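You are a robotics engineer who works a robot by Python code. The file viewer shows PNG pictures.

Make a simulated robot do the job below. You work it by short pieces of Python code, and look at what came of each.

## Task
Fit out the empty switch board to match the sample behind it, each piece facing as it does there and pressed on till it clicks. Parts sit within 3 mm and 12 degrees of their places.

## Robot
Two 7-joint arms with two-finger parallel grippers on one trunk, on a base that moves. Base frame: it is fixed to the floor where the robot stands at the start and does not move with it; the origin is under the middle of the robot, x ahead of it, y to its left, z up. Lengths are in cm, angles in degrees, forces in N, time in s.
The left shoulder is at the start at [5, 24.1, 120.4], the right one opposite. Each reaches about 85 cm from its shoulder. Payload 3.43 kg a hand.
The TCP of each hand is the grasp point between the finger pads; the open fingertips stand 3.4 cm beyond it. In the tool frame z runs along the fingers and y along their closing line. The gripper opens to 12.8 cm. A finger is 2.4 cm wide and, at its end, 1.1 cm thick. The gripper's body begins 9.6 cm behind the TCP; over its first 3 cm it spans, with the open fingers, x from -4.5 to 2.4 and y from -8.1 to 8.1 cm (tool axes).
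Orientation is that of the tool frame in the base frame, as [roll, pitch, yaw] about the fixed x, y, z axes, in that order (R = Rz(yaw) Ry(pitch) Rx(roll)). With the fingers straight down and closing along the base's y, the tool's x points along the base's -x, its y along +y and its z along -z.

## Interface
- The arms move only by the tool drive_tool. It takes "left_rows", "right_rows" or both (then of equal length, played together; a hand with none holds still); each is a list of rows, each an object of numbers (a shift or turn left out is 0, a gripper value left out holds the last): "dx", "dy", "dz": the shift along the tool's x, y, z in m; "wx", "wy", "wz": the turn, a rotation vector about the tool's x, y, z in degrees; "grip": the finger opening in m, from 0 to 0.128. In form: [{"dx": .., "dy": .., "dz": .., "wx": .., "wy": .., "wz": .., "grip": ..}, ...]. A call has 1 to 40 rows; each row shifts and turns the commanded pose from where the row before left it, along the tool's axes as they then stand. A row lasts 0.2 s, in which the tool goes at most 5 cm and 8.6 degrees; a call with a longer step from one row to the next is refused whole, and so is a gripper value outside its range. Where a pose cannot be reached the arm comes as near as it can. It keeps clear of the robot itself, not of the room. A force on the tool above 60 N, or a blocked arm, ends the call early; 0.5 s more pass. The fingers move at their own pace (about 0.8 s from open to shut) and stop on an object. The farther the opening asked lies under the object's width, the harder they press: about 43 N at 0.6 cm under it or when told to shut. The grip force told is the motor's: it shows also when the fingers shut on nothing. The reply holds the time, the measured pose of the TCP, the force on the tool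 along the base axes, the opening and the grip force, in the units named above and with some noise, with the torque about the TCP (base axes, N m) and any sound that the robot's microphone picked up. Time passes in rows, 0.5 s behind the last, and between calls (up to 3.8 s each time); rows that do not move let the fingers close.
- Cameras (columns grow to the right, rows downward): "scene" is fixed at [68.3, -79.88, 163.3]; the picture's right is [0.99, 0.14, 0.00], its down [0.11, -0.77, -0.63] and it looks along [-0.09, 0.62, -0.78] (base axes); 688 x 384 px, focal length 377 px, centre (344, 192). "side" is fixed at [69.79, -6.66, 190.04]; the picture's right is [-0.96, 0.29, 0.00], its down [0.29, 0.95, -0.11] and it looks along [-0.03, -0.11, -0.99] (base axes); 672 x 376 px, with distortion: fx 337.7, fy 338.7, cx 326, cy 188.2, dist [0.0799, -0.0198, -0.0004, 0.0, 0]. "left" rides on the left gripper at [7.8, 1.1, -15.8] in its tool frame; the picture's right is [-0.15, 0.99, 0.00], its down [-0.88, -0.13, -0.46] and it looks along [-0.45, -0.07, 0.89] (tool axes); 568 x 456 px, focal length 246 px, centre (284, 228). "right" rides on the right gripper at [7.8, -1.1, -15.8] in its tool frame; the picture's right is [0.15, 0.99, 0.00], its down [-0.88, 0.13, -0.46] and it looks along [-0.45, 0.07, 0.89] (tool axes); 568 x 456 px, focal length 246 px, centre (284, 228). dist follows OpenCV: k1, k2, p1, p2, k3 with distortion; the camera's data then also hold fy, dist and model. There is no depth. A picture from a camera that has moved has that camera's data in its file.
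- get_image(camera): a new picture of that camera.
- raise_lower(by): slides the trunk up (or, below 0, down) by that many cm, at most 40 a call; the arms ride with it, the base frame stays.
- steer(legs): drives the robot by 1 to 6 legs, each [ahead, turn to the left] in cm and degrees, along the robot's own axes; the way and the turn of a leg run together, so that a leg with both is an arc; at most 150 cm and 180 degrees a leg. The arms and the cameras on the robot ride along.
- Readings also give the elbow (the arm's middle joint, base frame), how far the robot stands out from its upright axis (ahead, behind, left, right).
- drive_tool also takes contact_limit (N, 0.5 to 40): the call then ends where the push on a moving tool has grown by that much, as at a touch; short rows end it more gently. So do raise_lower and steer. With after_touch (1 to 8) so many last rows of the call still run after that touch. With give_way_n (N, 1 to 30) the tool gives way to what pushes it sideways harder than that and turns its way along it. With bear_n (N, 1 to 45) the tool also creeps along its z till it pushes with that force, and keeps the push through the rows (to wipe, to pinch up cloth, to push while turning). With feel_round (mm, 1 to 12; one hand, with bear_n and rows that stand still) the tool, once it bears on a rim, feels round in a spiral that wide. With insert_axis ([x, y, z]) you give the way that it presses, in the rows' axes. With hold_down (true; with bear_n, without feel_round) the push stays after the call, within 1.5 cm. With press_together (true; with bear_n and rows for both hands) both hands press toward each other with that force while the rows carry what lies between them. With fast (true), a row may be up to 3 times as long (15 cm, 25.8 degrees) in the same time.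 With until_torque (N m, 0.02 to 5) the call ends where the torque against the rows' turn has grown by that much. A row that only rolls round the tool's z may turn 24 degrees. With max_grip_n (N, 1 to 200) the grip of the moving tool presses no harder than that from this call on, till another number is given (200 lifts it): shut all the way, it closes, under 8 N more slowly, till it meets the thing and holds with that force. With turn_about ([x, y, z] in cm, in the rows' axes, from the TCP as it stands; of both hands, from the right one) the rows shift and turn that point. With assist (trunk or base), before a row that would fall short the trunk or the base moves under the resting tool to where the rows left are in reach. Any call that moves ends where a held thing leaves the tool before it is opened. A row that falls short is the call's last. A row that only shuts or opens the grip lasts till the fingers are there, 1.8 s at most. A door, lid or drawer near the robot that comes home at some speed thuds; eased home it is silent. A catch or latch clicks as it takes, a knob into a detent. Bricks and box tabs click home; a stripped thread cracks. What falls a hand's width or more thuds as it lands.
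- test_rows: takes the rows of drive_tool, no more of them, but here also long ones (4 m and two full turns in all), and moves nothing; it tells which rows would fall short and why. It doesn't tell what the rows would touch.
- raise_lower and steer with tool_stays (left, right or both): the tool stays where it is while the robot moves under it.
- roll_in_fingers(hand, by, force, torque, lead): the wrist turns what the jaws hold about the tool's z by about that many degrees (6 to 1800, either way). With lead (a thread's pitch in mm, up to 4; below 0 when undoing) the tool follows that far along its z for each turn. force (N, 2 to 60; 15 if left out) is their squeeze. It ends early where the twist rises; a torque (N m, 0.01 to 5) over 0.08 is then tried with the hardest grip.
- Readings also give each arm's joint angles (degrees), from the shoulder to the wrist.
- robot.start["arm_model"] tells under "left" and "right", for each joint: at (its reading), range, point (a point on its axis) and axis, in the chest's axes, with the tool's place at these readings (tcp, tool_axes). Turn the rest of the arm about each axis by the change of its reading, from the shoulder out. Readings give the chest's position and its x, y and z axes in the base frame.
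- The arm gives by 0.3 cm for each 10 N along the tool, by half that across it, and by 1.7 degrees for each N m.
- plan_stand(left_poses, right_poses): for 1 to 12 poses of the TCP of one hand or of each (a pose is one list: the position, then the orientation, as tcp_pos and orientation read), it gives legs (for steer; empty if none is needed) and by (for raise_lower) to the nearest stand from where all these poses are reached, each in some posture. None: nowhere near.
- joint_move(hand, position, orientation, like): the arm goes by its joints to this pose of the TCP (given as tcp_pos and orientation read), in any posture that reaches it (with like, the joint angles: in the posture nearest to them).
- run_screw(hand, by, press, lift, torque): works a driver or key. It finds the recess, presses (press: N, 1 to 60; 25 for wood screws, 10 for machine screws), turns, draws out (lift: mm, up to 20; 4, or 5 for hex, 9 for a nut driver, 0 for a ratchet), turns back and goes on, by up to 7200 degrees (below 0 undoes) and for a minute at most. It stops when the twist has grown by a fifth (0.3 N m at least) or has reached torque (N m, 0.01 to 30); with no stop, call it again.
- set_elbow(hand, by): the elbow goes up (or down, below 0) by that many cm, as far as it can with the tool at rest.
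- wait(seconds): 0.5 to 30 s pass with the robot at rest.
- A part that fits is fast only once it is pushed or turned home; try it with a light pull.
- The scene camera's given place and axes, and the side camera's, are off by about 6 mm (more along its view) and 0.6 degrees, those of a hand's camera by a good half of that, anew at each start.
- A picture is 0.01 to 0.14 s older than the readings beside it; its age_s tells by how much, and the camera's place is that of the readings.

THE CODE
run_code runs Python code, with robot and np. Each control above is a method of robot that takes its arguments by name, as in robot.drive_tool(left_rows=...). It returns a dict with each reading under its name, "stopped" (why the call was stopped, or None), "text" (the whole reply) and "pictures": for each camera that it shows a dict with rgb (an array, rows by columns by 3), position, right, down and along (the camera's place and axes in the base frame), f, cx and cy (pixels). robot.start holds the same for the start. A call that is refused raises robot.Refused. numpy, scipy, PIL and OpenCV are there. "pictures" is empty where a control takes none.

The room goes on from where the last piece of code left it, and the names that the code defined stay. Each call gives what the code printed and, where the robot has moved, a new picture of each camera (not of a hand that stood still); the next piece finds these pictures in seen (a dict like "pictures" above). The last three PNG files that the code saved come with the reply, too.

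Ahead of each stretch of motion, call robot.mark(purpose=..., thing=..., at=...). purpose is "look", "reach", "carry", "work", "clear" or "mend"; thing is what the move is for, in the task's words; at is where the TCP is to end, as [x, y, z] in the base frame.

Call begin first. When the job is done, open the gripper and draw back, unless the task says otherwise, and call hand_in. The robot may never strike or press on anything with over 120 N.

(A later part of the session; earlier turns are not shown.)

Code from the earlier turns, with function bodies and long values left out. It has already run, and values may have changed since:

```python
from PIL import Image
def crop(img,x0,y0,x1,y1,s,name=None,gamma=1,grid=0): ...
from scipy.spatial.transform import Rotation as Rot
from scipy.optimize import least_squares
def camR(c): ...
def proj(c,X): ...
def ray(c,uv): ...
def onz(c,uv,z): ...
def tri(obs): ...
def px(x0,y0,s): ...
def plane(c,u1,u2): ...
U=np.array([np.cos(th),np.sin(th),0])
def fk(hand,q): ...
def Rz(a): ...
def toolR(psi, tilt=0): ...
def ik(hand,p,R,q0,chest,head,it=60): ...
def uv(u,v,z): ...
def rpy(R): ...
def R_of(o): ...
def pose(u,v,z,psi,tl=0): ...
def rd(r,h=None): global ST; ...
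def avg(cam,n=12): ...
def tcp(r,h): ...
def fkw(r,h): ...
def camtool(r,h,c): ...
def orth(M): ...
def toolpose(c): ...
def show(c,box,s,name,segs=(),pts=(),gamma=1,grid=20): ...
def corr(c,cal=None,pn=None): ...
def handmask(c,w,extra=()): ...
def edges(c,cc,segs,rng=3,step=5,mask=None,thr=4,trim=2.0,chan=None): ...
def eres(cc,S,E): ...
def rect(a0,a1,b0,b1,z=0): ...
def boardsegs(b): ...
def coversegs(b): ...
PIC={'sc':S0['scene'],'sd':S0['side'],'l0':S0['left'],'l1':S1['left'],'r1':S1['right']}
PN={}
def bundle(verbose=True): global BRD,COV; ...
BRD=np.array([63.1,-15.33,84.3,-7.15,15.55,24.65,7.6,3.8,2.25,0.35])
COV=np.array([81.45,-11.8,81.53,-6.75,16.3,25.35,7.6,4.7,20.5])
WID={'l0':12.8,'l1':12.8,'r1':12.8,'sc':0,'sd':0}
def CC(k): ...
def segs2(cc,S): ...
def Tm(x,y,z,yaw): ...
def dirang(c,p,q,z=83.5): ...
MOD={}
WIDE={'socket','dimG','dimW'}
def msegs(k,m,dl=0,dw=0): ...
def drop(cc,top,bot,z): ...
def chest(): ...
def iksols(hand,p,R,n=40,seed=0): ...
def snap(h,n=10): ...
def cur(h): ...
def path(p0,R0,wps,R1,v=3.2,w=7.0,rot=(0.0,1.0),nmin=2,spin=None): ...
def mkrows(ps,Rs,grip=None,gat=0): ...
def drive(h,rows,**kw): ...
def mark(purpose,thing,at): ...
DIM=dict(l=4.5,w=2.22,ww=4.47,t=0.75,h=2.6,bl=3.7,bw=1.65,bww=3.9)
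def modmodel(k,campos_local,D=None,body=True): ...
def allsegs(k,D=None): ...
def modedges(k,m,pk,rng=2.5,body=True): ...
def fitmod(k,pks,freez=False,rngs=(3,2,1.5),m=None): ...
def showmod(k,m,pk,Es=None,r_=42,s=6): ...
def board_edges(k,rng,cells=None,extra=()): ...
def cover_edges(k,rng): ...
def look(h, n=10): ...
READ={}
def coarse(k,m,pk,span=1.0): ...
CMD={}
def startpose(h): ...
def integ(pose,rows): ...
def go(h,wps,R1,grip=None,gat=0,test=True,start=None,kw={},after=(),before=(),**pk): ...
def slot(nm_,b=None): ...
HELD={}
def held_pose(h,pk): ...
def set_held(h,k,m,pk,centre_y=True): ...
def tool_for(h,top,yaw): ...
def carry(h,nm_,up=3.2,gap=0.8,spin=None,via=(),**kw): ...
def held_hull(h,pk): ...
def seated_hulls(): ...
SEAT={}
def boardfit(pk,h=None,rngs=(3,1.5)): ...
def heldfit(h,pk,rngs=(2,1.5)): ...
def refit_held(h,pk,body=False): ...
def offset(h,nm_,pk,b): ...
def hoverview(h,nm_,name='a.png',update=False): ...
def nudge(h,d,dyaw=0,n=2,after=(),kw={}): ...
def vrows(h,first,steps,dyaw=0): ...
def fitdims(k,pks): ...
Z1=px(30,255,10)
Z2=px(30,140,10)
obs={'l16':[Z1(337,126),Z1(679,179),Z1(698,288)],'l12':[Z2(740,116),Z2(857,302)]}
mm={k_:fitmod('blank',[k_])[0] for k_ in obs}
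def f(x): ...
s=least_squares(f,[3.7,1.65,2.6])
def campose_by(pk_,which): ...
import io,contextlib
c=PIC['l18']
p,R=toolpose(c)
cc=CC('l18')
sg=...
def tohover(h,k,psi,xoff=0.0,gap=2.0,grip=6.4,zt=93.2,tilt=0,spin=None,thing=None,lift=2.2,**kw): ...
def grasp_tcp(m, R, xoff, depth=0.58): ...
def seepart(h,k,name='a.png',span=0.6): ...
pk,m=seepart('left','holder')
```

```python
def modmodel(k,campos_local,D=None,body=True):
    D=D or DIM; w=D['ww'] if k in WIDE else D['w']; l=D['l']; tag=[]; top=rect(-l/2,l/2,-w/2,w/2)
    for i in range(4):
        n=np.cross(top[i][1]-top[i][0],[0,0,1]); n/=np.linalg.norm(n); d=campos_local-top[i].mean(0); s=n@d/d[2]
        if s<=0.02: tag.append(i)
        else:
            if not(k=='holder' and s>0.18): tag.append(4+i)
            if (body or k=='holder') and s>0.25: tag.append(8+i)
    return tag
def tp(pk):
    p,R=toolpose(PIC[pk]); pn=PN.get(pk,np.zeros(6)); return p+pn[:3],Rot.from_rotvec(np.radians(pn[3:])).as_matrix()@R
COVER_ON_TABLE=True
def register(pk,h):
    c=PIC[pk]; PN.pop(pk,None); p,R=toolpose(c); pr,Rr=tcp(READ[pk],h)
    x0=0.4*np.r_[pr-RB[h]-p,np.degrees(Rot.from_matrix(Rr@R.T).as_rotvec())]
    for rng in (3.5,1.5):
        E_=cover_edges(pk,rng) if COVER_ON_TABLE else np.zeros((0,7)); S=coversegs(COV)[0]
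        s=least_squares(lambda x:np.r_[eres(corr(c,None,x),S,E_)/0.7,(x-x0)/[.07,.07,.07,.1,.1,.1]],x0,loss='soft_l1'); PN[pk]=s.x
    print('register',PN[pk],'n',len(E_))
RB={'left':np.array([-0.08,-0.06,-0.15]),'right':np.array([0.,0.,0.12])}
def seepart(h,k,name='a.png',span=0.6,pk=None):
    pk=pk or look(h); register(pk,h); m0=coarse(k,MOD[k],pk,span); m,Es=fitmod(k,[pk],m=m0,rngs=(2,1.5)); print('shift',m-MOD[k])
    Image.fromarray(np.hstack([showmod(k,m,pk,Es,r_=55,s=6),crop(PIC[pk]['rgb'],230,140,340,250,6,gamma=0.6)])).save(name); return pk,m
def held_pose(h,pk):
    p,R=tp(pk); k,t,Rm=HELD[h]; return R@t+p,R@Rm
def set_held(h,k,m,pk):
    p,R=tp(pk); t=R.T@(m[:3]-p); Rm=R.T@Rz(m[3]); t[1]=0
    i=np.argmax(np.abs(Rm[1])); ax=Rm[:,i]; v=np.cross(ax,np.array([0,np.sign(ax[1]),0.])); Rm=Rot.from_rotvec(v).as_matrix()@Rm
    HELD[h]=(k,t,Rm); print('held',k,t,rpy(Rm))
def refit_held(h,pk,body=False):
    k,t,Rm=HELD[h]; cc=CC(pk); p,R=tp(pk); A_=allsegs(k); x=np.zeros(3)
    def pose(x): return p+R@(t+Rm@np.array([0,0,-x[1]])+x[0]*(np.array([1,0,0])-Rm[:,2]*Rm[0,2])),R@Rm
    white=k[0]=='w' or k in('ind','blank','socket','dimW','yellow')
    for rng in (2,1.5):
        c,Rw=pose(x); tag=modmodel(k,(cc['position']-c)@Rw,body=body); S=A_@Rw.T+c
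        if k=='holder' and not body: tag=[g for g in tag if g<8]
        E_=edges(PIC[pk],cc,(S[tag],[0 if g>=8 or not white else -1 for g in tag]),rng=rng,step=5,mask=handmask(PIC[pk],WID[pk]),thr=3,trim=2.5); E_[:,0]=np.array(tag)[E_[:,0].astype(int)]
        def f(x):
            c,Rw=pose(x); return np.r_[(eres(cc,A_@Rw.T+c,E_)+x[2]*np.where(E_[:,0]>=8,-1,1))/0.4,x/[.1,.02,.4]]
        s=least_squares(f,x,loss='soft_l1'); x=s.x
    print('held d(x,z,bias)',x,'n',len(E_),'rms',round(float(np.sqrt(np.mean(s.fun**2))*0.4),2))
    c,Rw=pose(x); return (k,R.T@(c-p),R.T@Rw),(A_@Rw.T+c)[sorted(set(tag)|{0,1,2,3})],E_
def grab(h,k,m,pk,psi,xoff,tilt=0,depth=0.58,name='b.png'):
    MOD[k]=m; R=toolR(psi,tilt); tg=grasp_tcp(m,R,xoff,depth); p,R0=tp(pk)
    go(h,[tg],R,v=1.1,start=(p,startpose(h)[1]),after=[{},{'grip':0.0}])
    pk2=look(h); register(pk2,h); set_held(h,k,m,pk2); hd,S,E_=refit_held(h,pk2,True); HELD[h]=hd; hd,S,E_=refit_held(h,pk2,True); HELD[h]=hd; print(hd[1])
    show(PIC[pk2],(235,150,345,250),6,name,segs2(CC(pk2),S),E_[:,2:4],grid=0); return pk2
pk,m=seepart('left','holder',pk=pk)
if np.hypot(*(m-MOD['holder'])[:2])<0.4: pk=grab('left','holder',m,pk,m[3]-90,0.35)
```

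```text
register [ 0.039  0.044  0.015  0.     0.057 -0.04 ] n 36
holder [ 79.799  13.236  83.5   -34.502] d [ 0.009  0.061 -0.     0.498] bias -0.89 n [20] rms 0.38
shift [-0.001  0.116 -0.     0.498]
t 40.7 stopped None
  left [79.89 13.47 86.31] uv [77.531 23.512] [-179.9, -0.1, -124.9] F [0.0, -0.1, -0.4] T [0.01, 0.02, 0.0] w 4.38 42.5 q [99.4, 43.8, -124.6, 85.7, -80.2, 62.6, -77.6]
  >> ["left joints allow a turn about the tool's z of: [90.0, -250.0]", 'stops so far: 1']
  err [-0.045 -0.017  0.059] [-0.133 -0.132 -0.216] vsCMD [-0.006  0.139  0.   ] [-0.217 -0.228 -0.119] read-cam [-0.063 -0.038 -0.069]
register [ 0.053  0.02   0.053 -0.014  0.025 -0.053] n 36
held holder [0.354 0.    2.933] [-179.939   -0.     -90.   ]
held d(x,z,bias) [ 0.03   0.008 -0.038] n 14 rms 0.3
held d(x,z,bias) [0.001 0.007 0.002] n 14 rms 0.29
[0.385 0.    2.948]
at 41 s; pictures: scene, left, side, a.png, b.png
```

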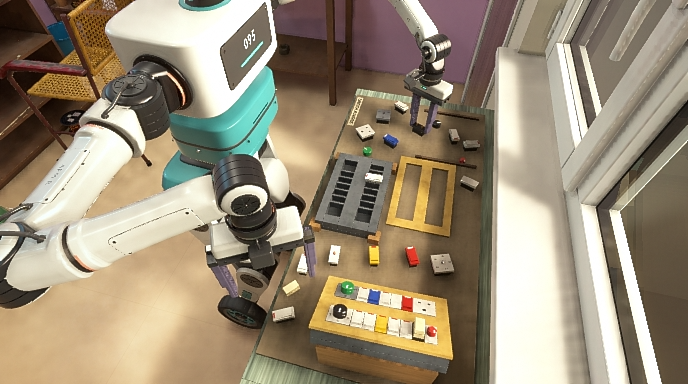

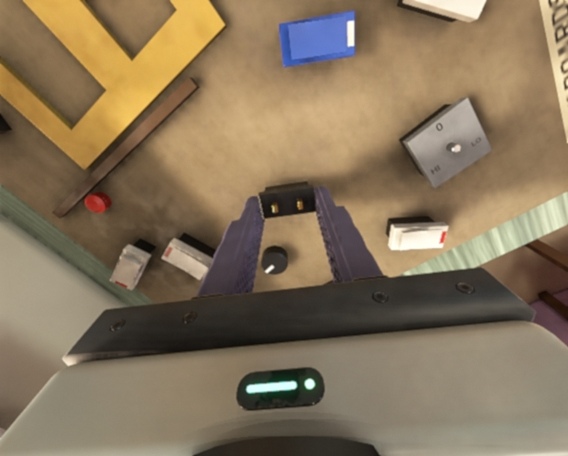

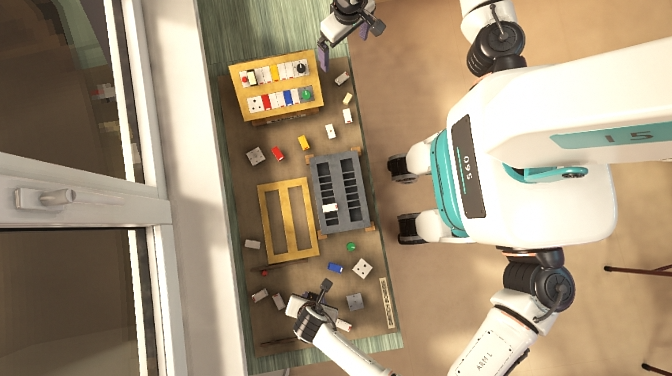

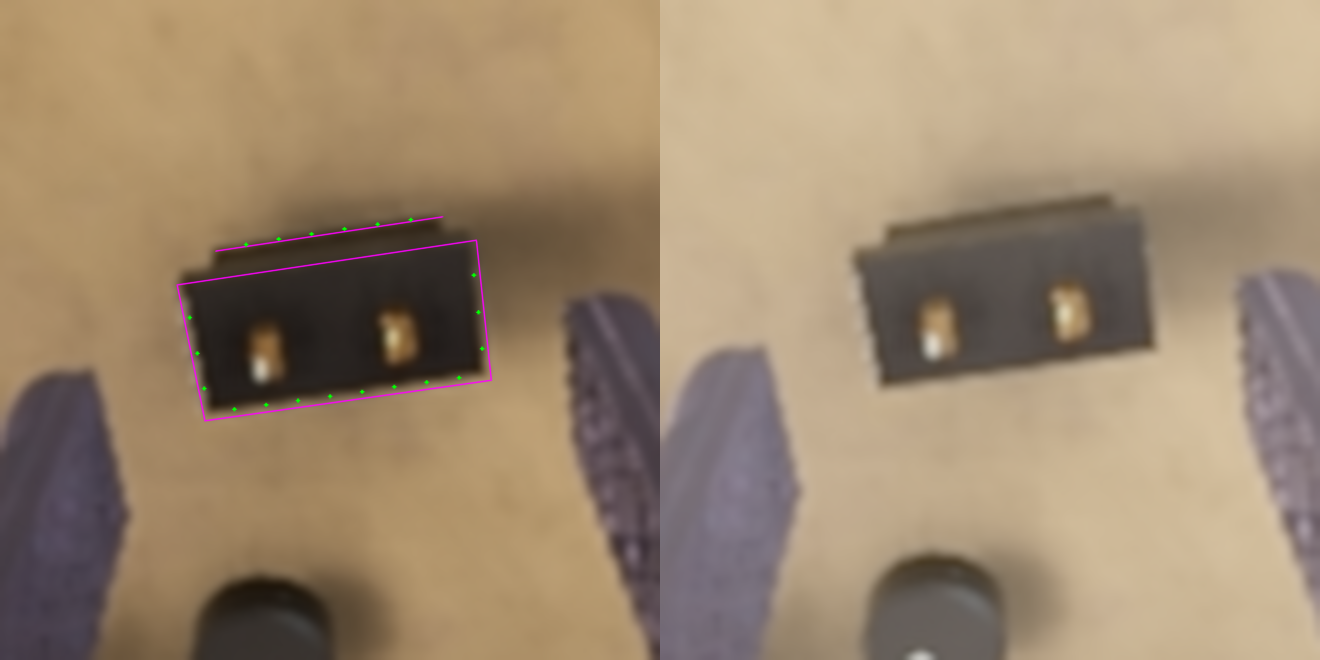

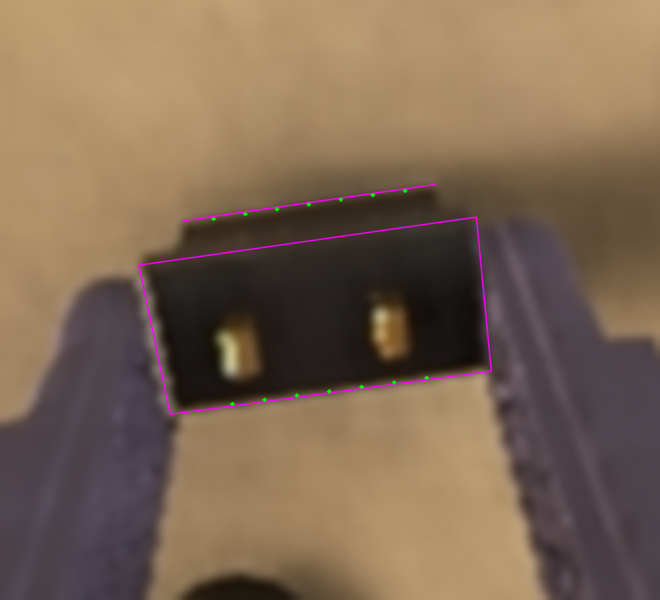

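```python
def carry(h,nm_,up=2.6,gap=1.5,spin=None,via=(),thing=None,yaw=0,**kw):
    k=HELD[h][0]; top=slot(nm_)+[0,0,DIM['h']+gap]; p1,R1=tool_for(h,top,BRD[3]+yaw); p0,R0=startpose(h)
    zt=p1[2]+up; d=p1-p0; d[2]=0
    mark('carry',thing or k,p1-[0,0,gap+1.6])
    wps=[p0+[0,0,2.8],np.r_[(p0+0.2*d)[:2],zt-0.8]]+list(via)+[np.r_[(p0+0.55*d)[:2],zt],np.r_[(p0+0.92*d)[:2],zt-1.0],p1]
    return go(h,wps,R1,rot=(0.2,0.9),spin=spin,after=[{}],**kw)
def hoverview(h,nm_,name='a.png',update=False):
    pk=look(h); b,E1=boardfit(pk,h); hd,S,E2=refit_held(h,pk); cc=CC(pk)
    if update: HELD[h]=hd
    show(PIC[pk],(190,120,390,270),5,name,segs2(cc,boardsegs(b)[0])+segs2(cc,S),np.vstack([E1,E2])[:,2:4],grid=0)
    return (pk,b)+offset(h,nm_,pk,b)
carry('left','F7',thing='fuse holder')
pk,b,d,dy=hoverview('left','F7')
cc=CC(pk); S=Tm(*(slot('F6',b)+[0,0,DIM['t']]),b[3])(allsegs('w5')[:8])
Image.fromarray(np.hstack([show(PIC[pk],(245,135,335,225),8,None,segs2(cc,S),gamma=0.7,grid=0),crop(PIC[pk]['rgb'],245,135,335,225,8,gamma=0.7)])).save('b.png')
```

```text
t 43.7 stopped None
  left [67.61 -8.84 91.3 ] uv [68.185 -0.178] [179.9, 0.1, -97.4] F [-0.5, 0.4, -0.2] T [-0.02, 0.0, 0.0] w 4.38 43.0 q [106.6, 16.2, -120.6, 99.6, -76.9, 62.7, -11.7]
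  >> ["left joints allow a turn about the tool's z of: [160.0, -200.0]", 'stops so far: 1']
  err [-0.146 -0.114 -0.051] [-0.106  0.1   -0.15 ] vsCMD [-0.178  0.043 -0.034] [-0.193  0.009 -0.197] read-cam [ 0.059  0.029 -0.164]
board d [-0.131 -0.091 -0.039 -0.011] bias 0.11 n 214 rms 0.17
held d(x,z,bias) [ 0.01   0.    -0.014] n 1 rms 0.02
to pocket: du,dv,dz [ 0.023  0.035 -1.489] dyaw 0.14 tilt [0.086 0.118]
at 44 s; pictures: scene, left, side, a.png, b.png
```

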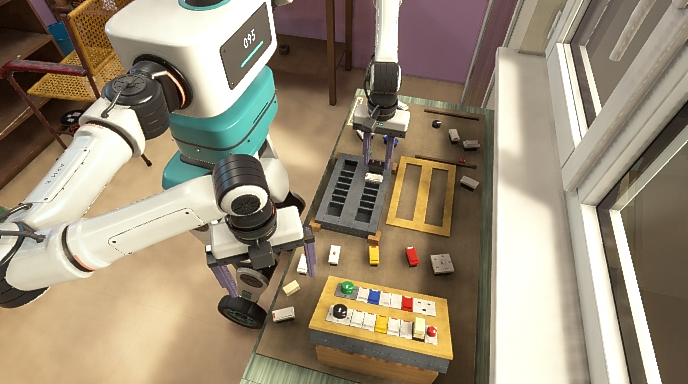

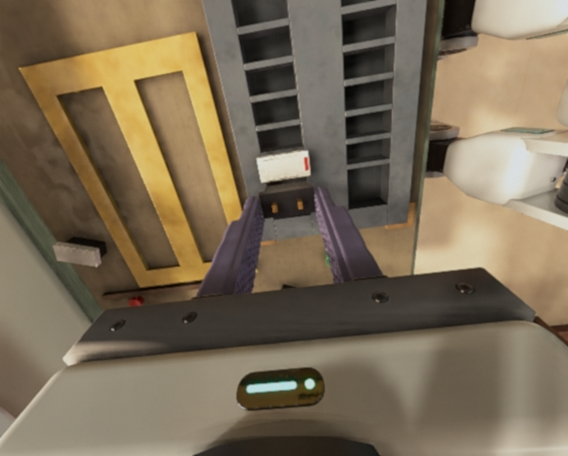

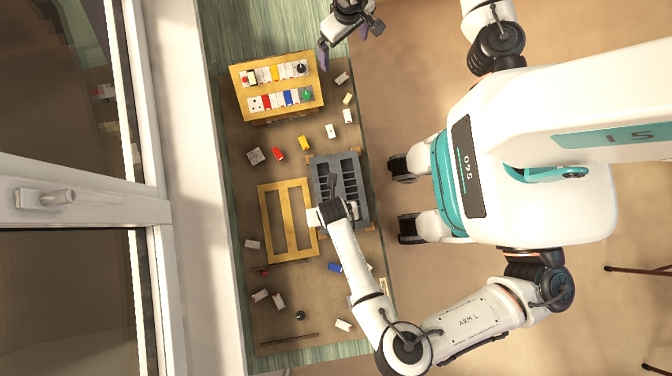

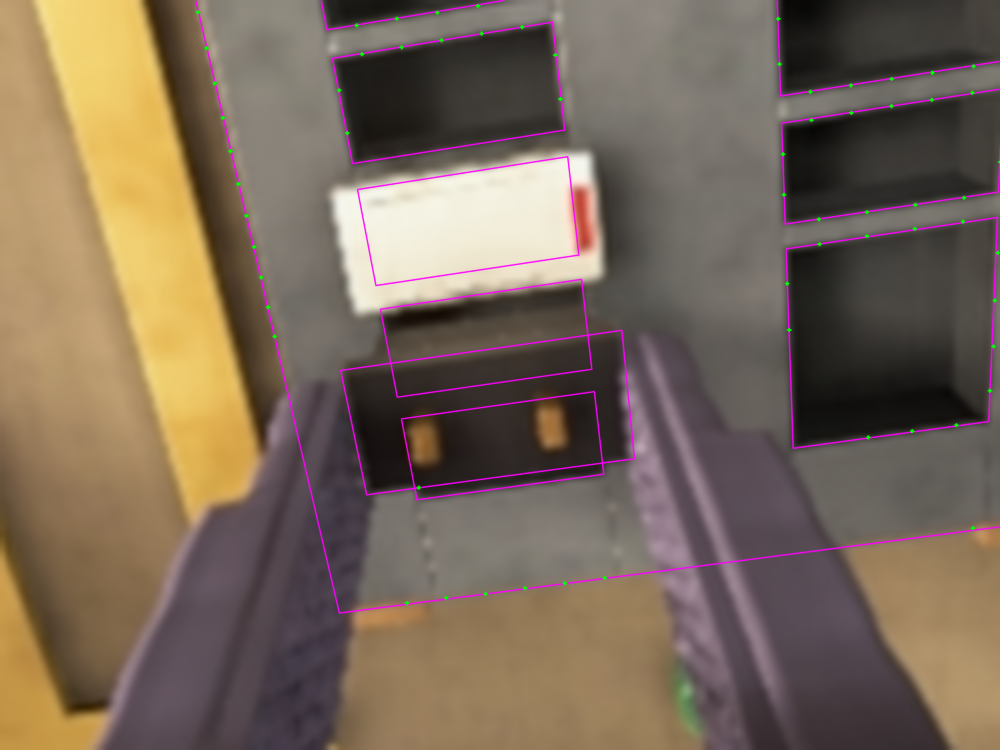

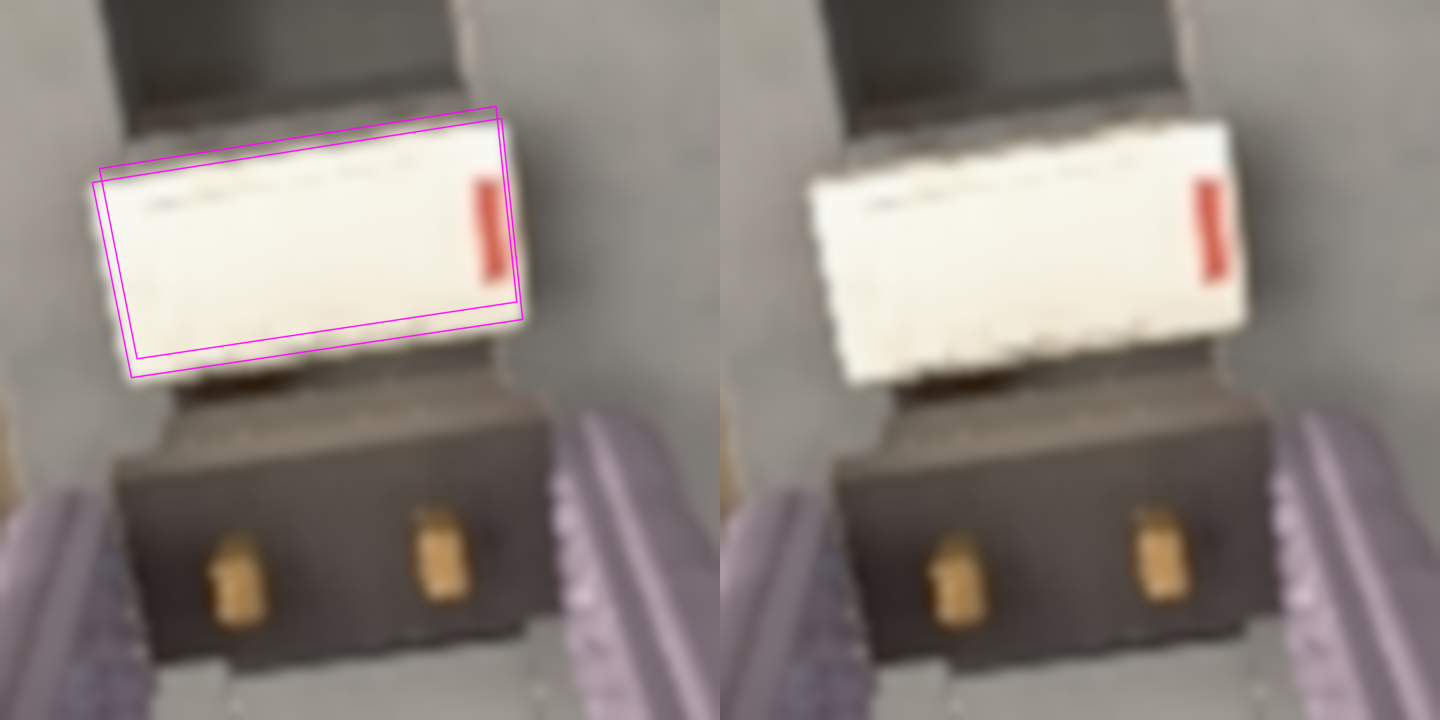

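```python
def lower(h,nm_,d,dy,gap=0.2):
    n=max(2,int(np.ceil(np.linalg.norm(d)/0.7))); p,R=cur(h); s=np.linspace(0,1,n+1); sl=np.minimum(1,s*2)
    ps=[p+np.r_[d[:2]*a,(d[2]+gap)*b_] for a,b_ in zip(sl,s)]; R0=startpose(h)[1]; Rs=[Rz(dy*a)@R0 for a in sl]
    rows=mkrows(ps,Rs)+[{}]; r=drive(h,rows); CMD[h]=integ(CMD[h],rows)
    return hoverview(h,nm_)
def press(h,F=26,fr=2,axis=None):
    kw={} if axis is None else dict(insert_axis=[float(a) for a in axis])
    r=drive(h,[{},{}],bear_n=F,feel_round=fr,**kw); CMD[h]=cur(h); return r
def pull(h,s=0.2):
    R=cur(h)[1]; F=ST[h+'_contact_force'][2]; s=s+max(F,0)*0.03; u=R.T@np.array([0,0,s/200.]); row=dict(dx=float(u[0]),dy=float(u[1]),dz=float(u[2]))
    r=drive(h,[row,row,{},{}]); print('  pull mean force',r[h+'_mean force']); CMD[h]=cur(h); return r
mark('work','fuse holder',slot('F7')+[0,0.35,3.8])
pk,b,d,dy=lower('left','F7',d,dy)
if np.hypot(d[0],d[1])<0.15:
    press('left'); pk,b,d,dy=hoverview('left','F7')
    if d[2]>1.4:
        pull('left'); pk,b,d,dy=hoverview('left','F7')
```

```text
t 44.7 stopped None
  left [67.59 -8.9  90.08] uv [68.173 -0.24 ] [179.8, -0.2, -96.8] F [0.3, 0.2, -0.1] T [0.01, 0.02, -0.03] w 4.38 43.2 q [105.2, 15.8, -121.4, 99.1, -78.2, 61.5, -10.9]
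  >> ["left joints allow a turn about the tool's z of: [160.0, -200.0]", 'stops so far: 1']
board d [-0.087  0.028  0.063  0.029] bias 0.13 n 222 rms 0.14
held d(x,z,bias) [-0.046 -0.001  0.059] n 7 rms 0.33
to pocket: du,dv,dz [-0.007  0.029 -0.179] dyaw -0.34 tilt [0.109 0.025]
t 48.0 stopped stopped in row 2 (left hand): it sank and bears again, or is held from two sides; the commanded pose is now the measured one
  left [67.54 -8.79 88.23] uv [68.109 -0.137] [179.9, -0.1, -96.8] F [-1.5, 0.1, 2.2] T [0.0, -0.06, 0.03] w 4.38 43.3 q [103.0, 15.2, -122.4, 98.1, -80.1, 60.2, -10.3]
  >> ["left joints allow a turn about the tool's z of: [160.0, -190.0]", 'the left tool went since the first touch: [0.0, 0.03, -1.38]', 'stops so far: 1', 'stopped in row 2 (left hand): it sank and bears again, or is held from two sides; the commanded pose is now the measured one']
board d [-0.026 -0.046 -0.047 -0.11 ] bias 0.19 n 235 rms 0.16
held d(x,z,bias) [-0.063 -0.001  0.081] n 6 rms 0.13
to pocket: du,dv,dz [ 0.02  -0.013  1.668] dyaw -0.39 tilt [-0.026 -0.056]
t 48.9 stopped None
  left [67.55 -8.77 88.25] uv [68.117 -0.116] [179.9, 0.1, -96.9] F [-1.4, -0.9, -4.9] T [-0.03, -0.02, -0.01] w 4.38 43.1 q [103.0, 15.2, -122.4, 98.2, -80.1, 60.2, -10.3]
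  >> ["left joints allow a turn about the tool's z of: [160.0, -190.0]", 'stops so far: 1']
  pull mean force [-2.1, -0.79, -4.6]
board d [-0.023 -0.023 -0.031 -0.101] bias 0.19 n 235 rms 0.16
held d(x,z,bias) [-0.061 -0.001  0.078] n 6 rms 0.12
to pocket: du,dv,dz [ 0.019 -0.014  1.661] dyaw -0.37 tilt [ 0.029 -0.09 ]
at 49 s; pictures: scene, left, side, a.png
```

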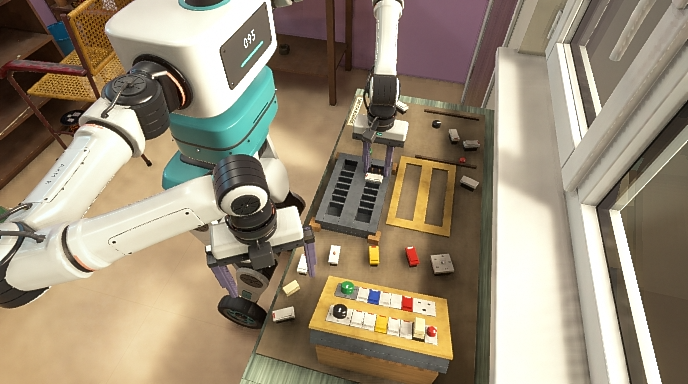

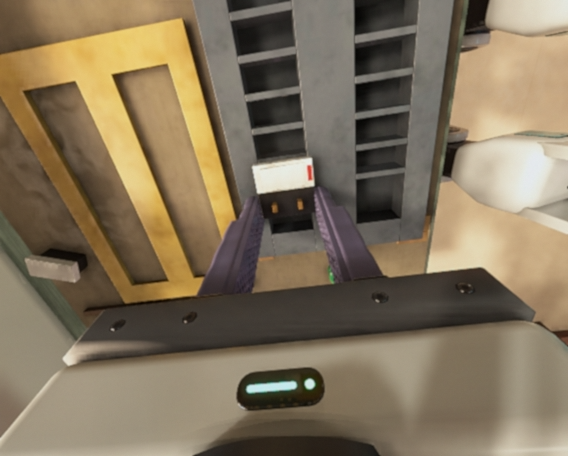

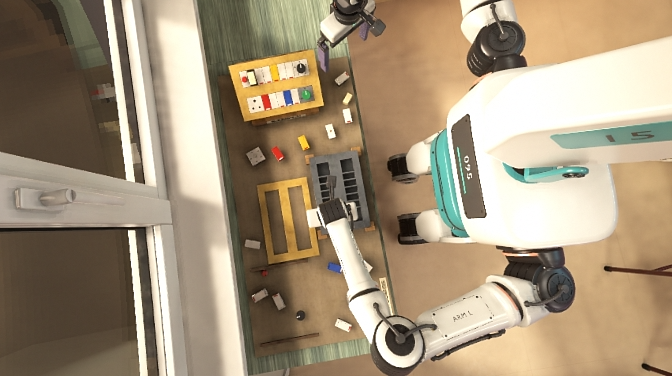

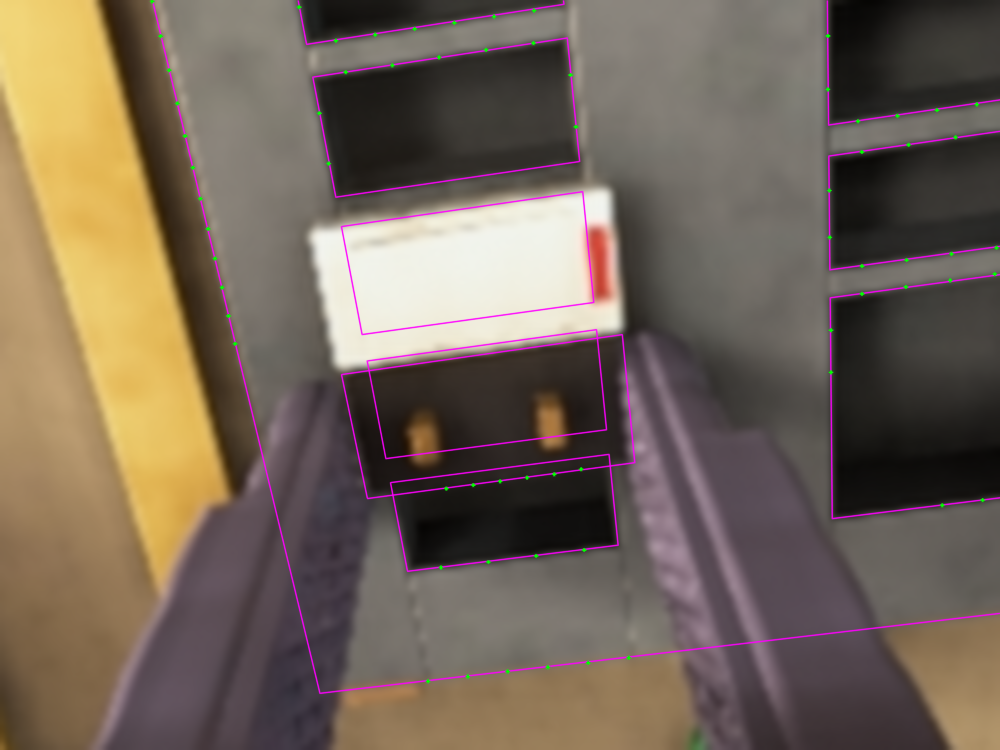

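```python
print([k for k in PIC])
def sillsegs(u,z,v0=-60,v1=50,n=24):
    vs=np.linspace(v0,v1,n); return [np.array([uv(u,a,z),uv(u,b_,z)]) for a,b_ in zip(vs[:-1],vs[1:])]
def vis(cc,S): return [s for s in S if ((s-cc['position'])@cc['along']>8).all()]
til=[]
for k_ in ['l1','l13','l2','r2']:
    cc=CC(k_); til.append(show(PIC[k_],(0,0,568,456),1.3,None,segs2(cc,vis(cc,sillsegs(96.2,97.2)+sillsegs(96.2,94.2))),gamma=0.9,grid=50))
Image.fromarray(np.vstack([np.hstack(til[:2]),np.hstack(til[2:])])).save('a.png')
cc=CC('sd'); show(PIC['sd'],(180,100,280,300),5,'b.png',segs2(cc,sillsegs(96.2,97.2)+sillsegs(96.2,94.2)),gamma=1.5)
```

```text
['sc', 'sd', 'l0', 'l1', 'r1', 'r2', 'l2', 'l11', 'l12', 'l13', 'l14', 'l15', 'l16', 'l17', 'l18', 'l19', 'l20', 'l21', 'l22', 'l23', 'l24']
at 49 s; pictures: a.png, b.png
```

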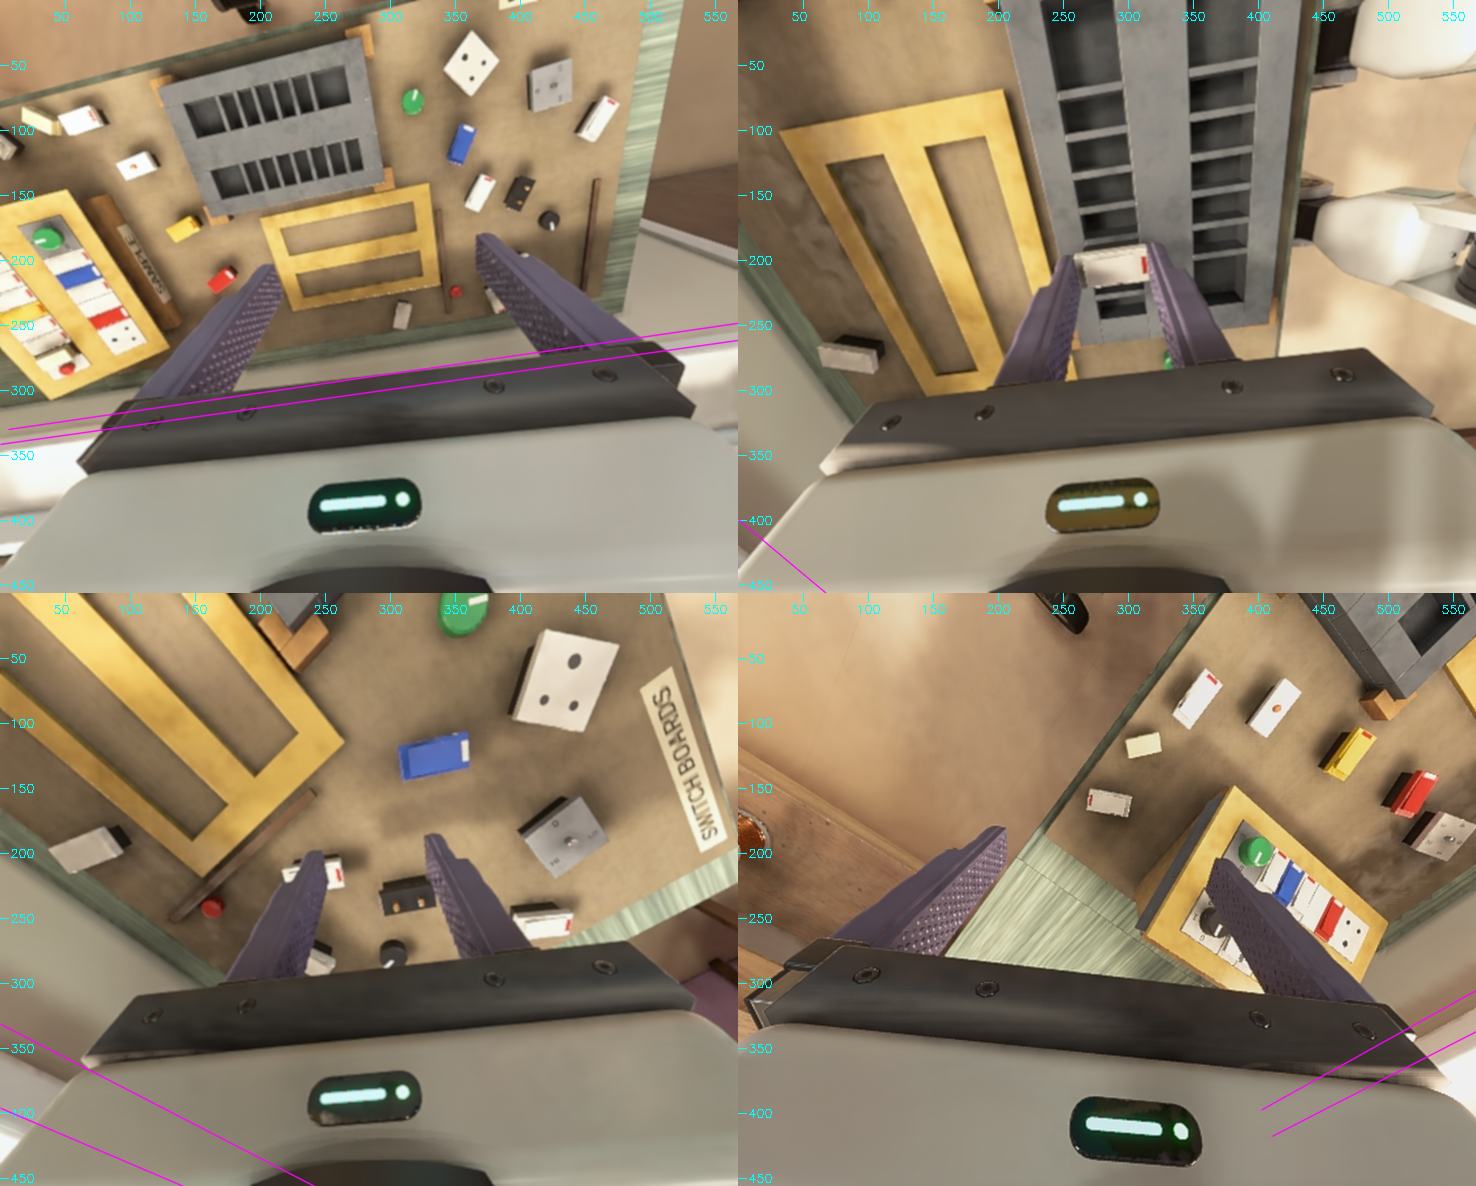

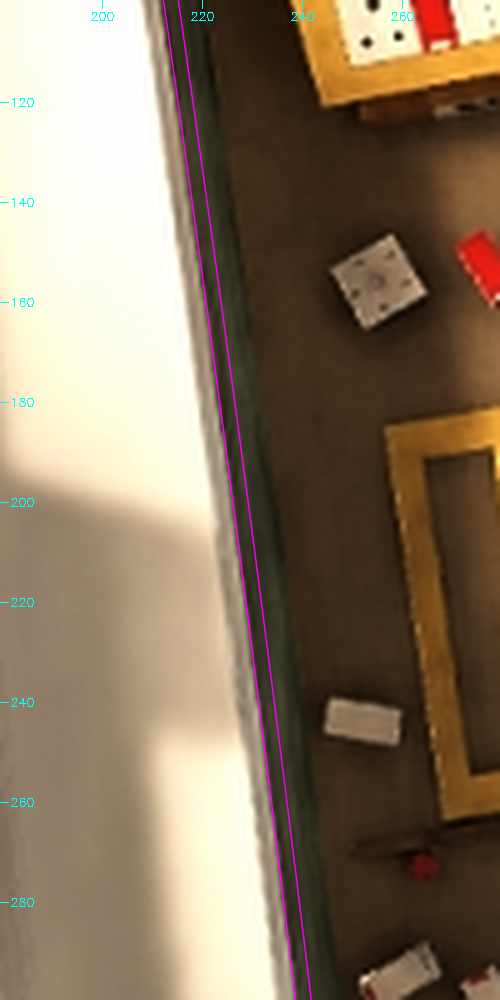

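```python
BODY=np.array([[x,y,z] for x in(-4.5,2.4) for y in(-8.1,8.1) for z in(-9.6,-10.6,-11.6,-12.6)]+[[x,y,z] for x in (5,10.3) for y in(-3.5,3.5) for z in(-13,-18)]+[[x,y,z] for x in(-1.2,1.2) for y in(-5,5) for z in (-9.6,-5)])
def sillgap(p,R):
    Q=BODY@R.T+p; du=97.0-Q@U; dz=Q[:,2]-97.4
    return float(np.where((du>0)&(dz>0),np.hypot(du,dz),np.maximum(du,dz)).min())
def release(h,nm_,grip=6.4,thing=None):
    k=HELD.pop(h)[0]; SEAT[nm_]=k; p,R=cur(h); mark('clear',thing or k,p+[0,0,3])
    u=R.T@np.array([0,0,-0.0012]); drive(h,[dict(dx=float(u[0]),dy=float(u[1]),dz=float(u[2]),grip=grip/100),{'grip':grip/100}]); CMD[h]=cur(h)
MOD['blank']=np.array([93.74,-7.63,83.5,-27.1]); m=MOD['blank']
R=toolR(m[3],-15); tg=grasp_tcp(m,R,-0.3,0.33); print('sill gap',sillgap(tg,R),tg)
release('left','F7',grip=5.6,thing='fuse holder')
def tohover(h,k,psi,xoff=0.0,gap=2.0,grip=6.4,zt=93.2,tilt=0,spin=None,thing=None,lift=2.2,gat=0,depth=0.58,**kw):
    m=MOD[k]; R=toolR(psi,tilt); tg=grasp_tcp(m,R,xoff,depth)+[0,0,gap+0.58]
    p0,R0=startpose(h); d=tg-p0; d[2]=0
    wps=([p0+[0,0,lift]] if lift else [])+[np.r_[(p0+0.25*d)[:2],max(zt,p0[2]-0.3*(p0[2]-zt))],np.r_[(p0+0.87*d)[:2],max(zt-1,tg[2]+2)],tg]
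    if kw.get('test')!='only': mark('reach',thing or k,tg-[0,0,gap+0.58])
    ps,Rs=path(p0,R0,wps,R,rot=(0.15 if lift else 0,0.88),spin=spin); g=min(sillgap(a,b_) for a,b_ in zip(ps,Rs)); print('path sill gap',round(g,1)); assert g>0.7
    return go(h,wps,R,grip=grip,gat=gat,rot=(0.15 if lift else 0,0.88),spin=spin,after=[{}],**kw)
tohover('left','blank',m[3],xoff=-0.3,gap=2.4,grip=3.9,gat=4,tilt=-15,depth=0.33,thing='blank plate')
pk,m=seepart('left','blank')
```

```text
sill gap 1.0088323295380945 [93.224 -7.366 86.454]
t 49.8 stopped None
  left [67.72 -8.76 88.37] uv [68.284 -0.084] [180.0, 0.0, -96.9] F [0.9, -0.3, 0.2] T [0.0, -0.01, -0.02] w 5.58 0.0 q [103.1, 15.3, -122.3, 98.1, -80.0, 60.4, -10.6]
  >> ["left joints allow a turn about the tool's z of: [160.0, -190.0]", 'stops so far: 1']
path sill gap 2.0
t 53.7 stopped None
  left [93.07 -7.55 89.16] uv [93.275  4.337] [179.9, -15.0, -27.4] F [-0.3, -0.4, 0.0] T [0.02, -0.04, -0.03] w 3.9 0.1 q [91.1, 6.5, -119.5, 40.6, -69.8, 57.7, 14.0]
  >> ["left joints allow a turn about the tool's z of: [180.0, -160.0]", 'stops so far: 1']
  err [ 0.029 -0.113 -0.255] [-0.126  0.109 -0.249] vsCMD [ 0.029 -0.111 -0.256] [-0.126  0.109 -0.249] read-cam [-0.183 -0.071 -0.019]
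register [ 0.156  0.013  0.042  0.026 -0.028 -0.012] n 22
blank [ 93.73   -7.72   83.5   -27.243] d [ 0.044 -0.072  0.     1.857] bias 0.04 n [22] rms 0.13
shift [-0.01  -0.09   0.    -0.143]
at 54 s; pictures: scene, left, side, a.png
```

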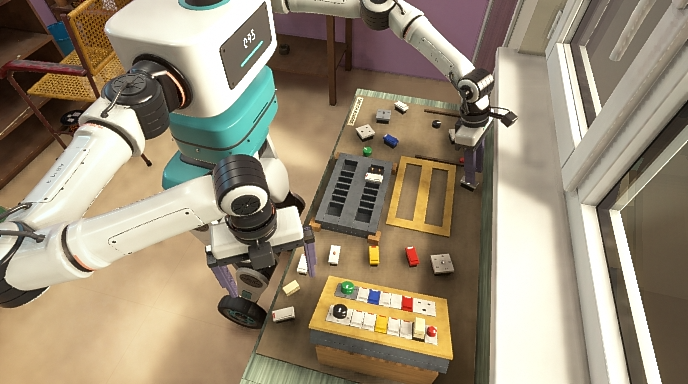

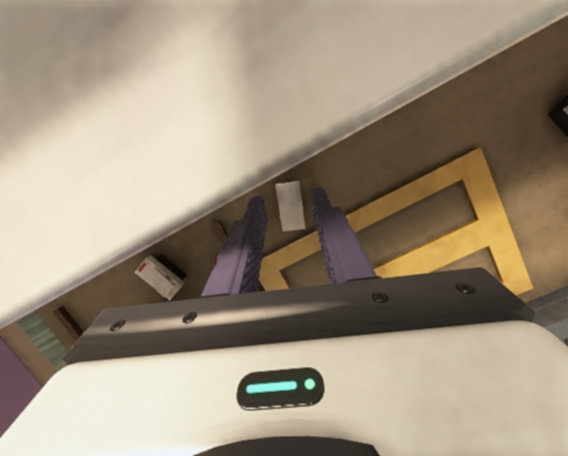

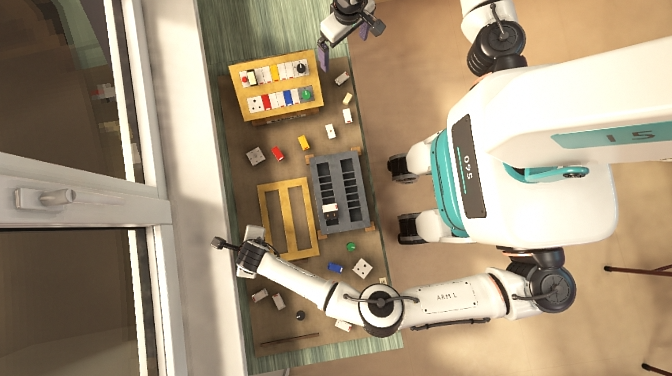

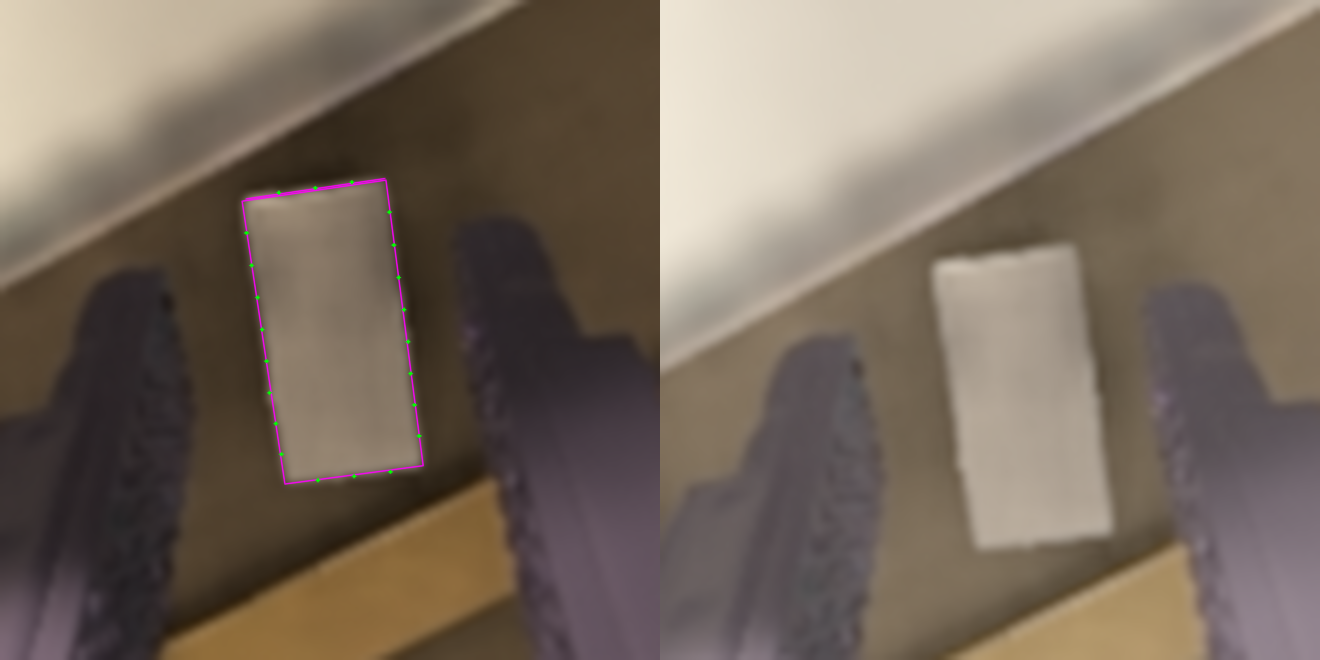

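```python
cc=CC(pk); Z=px(230,140,6)
for q in [Z(0,365),Z(330,188),Z(655,12)]:
    print([ (z,round(float(onz(cc,q,z)@U),2)) for z in (94.3,96.5,97.3,98)])
R=toolR(m[3],-15); print(sillgap(grasp_tcp(m,R,-0.3,0.33),R))
```

```text
[(94.3, 96.86), (96.5, 96.8), (97.3, 96.78), (98, 96.76)]
[(94.3, 96.82), (96.5, 96.77), (97.3, 96.75), (98, 96.74)]
[(94.3, 96.8), (96.5, 96.75), (97.3, 96.74), (98, 96.72)]
0.9877134151748805
at 54 s; pictures: none, as the robot has not moved
```

```python
def sillgap(p,R):
    Q=BODY@R.T+p; du=96.75-Q@U; dz=Q[:,2]-97.4
    return float(np.where((du>0)&(dz>0),np.hypot(du,dz),np.maximum(du,dz)).min())
def grab(h,k,m,pk,psi,xoff,tilt=0,depth=0.58,name='b.png',kw={}):
    MOD[k]=m; R=toolR(psi,tilt); tg=grasp_tcp(m,R,xoff,depth); p,R0=tp(pk)
    r=go(h,[tg],R,v=1.1,start=(p,startpose(h)[1]),after=[{},{'grip':0.0}],kw=kw)
    if r['stopped']: return None
    pk2=look(h); register(pk2,h); set_held(h,k,m,pk2); hd,S,E_=refit_held(h,pk2,True); HELD[h]=hd; hd,S,E_=refit_held(h,pk2,True); HELD[h]=hd; print(hd[1],'tip depth',m[2]-(tp(pk2)[0]+3.4*tp(pk2)[1][:,2])[2])
    show(PIC[pk2],(235,150,345,250),6,name,segs2(CC(pk2),S),E_[:,2:4],grid=0); return pk2
pk=grab('left','blank',m,pk,m[3],-0.25,tilt=-15,depth=0.35,kw=dict(contact_limit=12))
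```

```text
t 55.9 stopped None
  left [92.93 -7.37 86.42] uv [93.113  4.498] [179.9, -15.0, -27.3] F [-0.1, -0.1, -0.7] T [0.0, 0.04, 0.03] w 2.05 42.7 q [88.0, 5.8, -119.9, 38.8, -70.6, 55.4, 13.6]
  >> ["left joints allow a turn about the tool's z of: [180.0, -160.0]", 'stops so far: 1']
  err [-0.088 -0.024  0.077] [-0.026  0.058  0.051] vsCMD [0. 0. 0.] [-0. -0. -0.] read-cam [-0.152  0.085 -0.091]
register [ 0.148  0.114 -0.091  0.016 -0.035 -0.048] n 20
held blank [-0.158  0.     2.981] [-180.     -14.984    0.   ]
held d(x,z,bias) [-0.004 -0.001  0.307] n 6 rms 0.13
held d(x,z,bias) [ 0.    -0.001  0.307] n 6 rms 0.13
[-0.161  0.     2.978] tip depth 0.36411287799151637
at 56 s; pictures: scene, left, side, b.png
```

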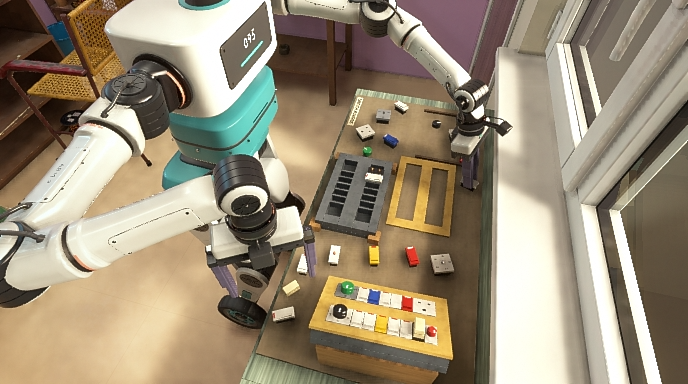

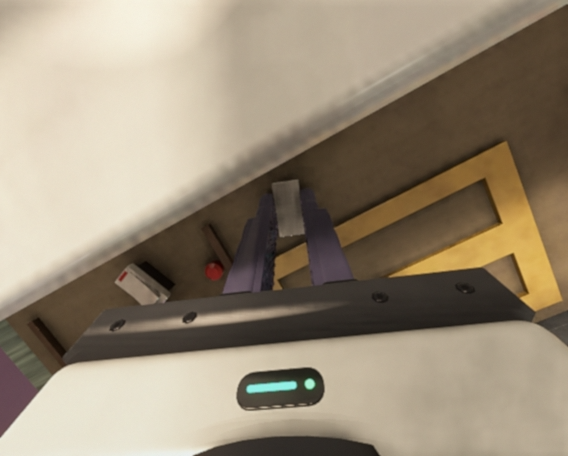

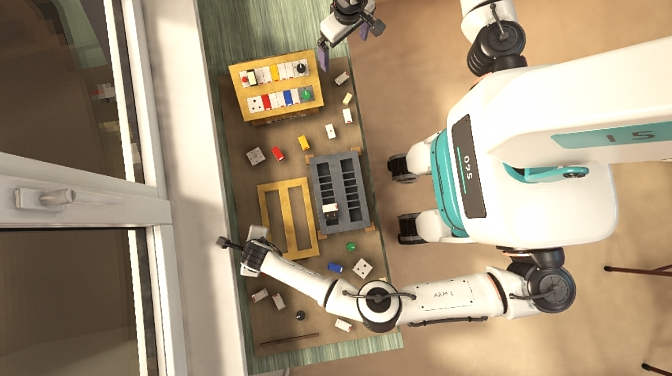

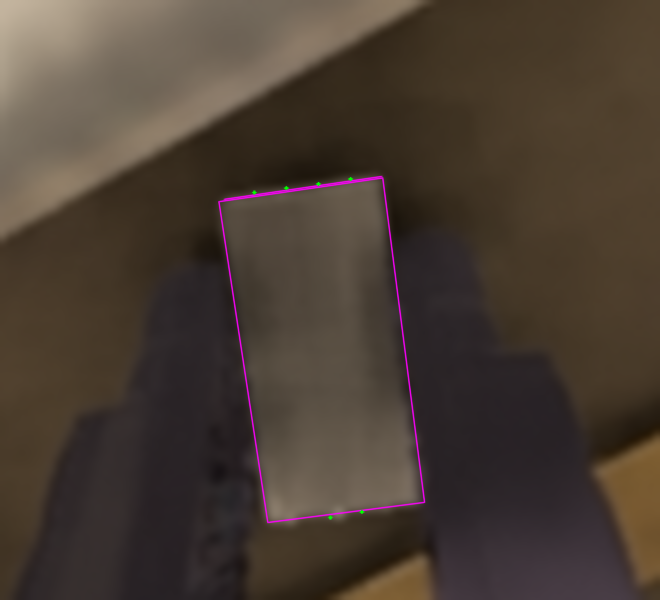

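```python
carry('left','N5',gap=1.0,up=3.2,thing='blank plate')
pk,b,d,dy=hoverview('left','N5')
cc=CC(pk); S=Tm(*(slot('F6',b)+[0,0,DIM['t']]),b[3])(allsegs('w5')[:8]); S2=Tm(*(slot('F7',b)+[0,0,DIM['t']]),b[3])(allsegs('w5')[:8]); q=proj(cc,slot('F6',b))
bx=(q[0]-60,q[1]-50,q[0]+30,q[1]+45)
Image.fromarray(np.hstack([show(PIC[pk],bx,8,None,segs2(cc,S)+segs2(cc,S2),gamma=0.7,grid=0),show(PIC[pk],bx,8,None,gamma=0.7,grid=0)])).save('b.png')
```

```text
t 59.5 stopped None
  left [ 58.85 -12.61  91.  ] uv [59.975 -5.03 ] [-179.8, -15.0, -7.1] F [-0.1, -0.2, -0.4] T [0.03, 0.01, 0.0] w 2.05 43.4 q [115.5, 0.0, -124.4, 119.0, -97.1, 55.7, 120.4]
  >> ["left joints allow a turn about the tool's z of: [290.0, -50.0]", 'stops so far: 1']
  err [-0.053 -0.046  0.043] [ 0.133 -0.066  0.022] vsCMD [-0.051 -0.043  0.039] [ 0.133 -0.066  0.022] read-cam [-0.003  0.021 -0.029]
board d [-0.011 -0.133 -0.071 -0.183] bias 0.03 n 208 rms 0.28
held d(x,z,bias) [ 0.01  -0.001  0.212] n 6 rms 0.1
to pocket: du,dv,dz [ 0.055 -0.083 -1.116] dyaw -0.2 tilt [-0.048 -0.141]
at 60 s; pictures: scene, left, side, a.png, b.png
```

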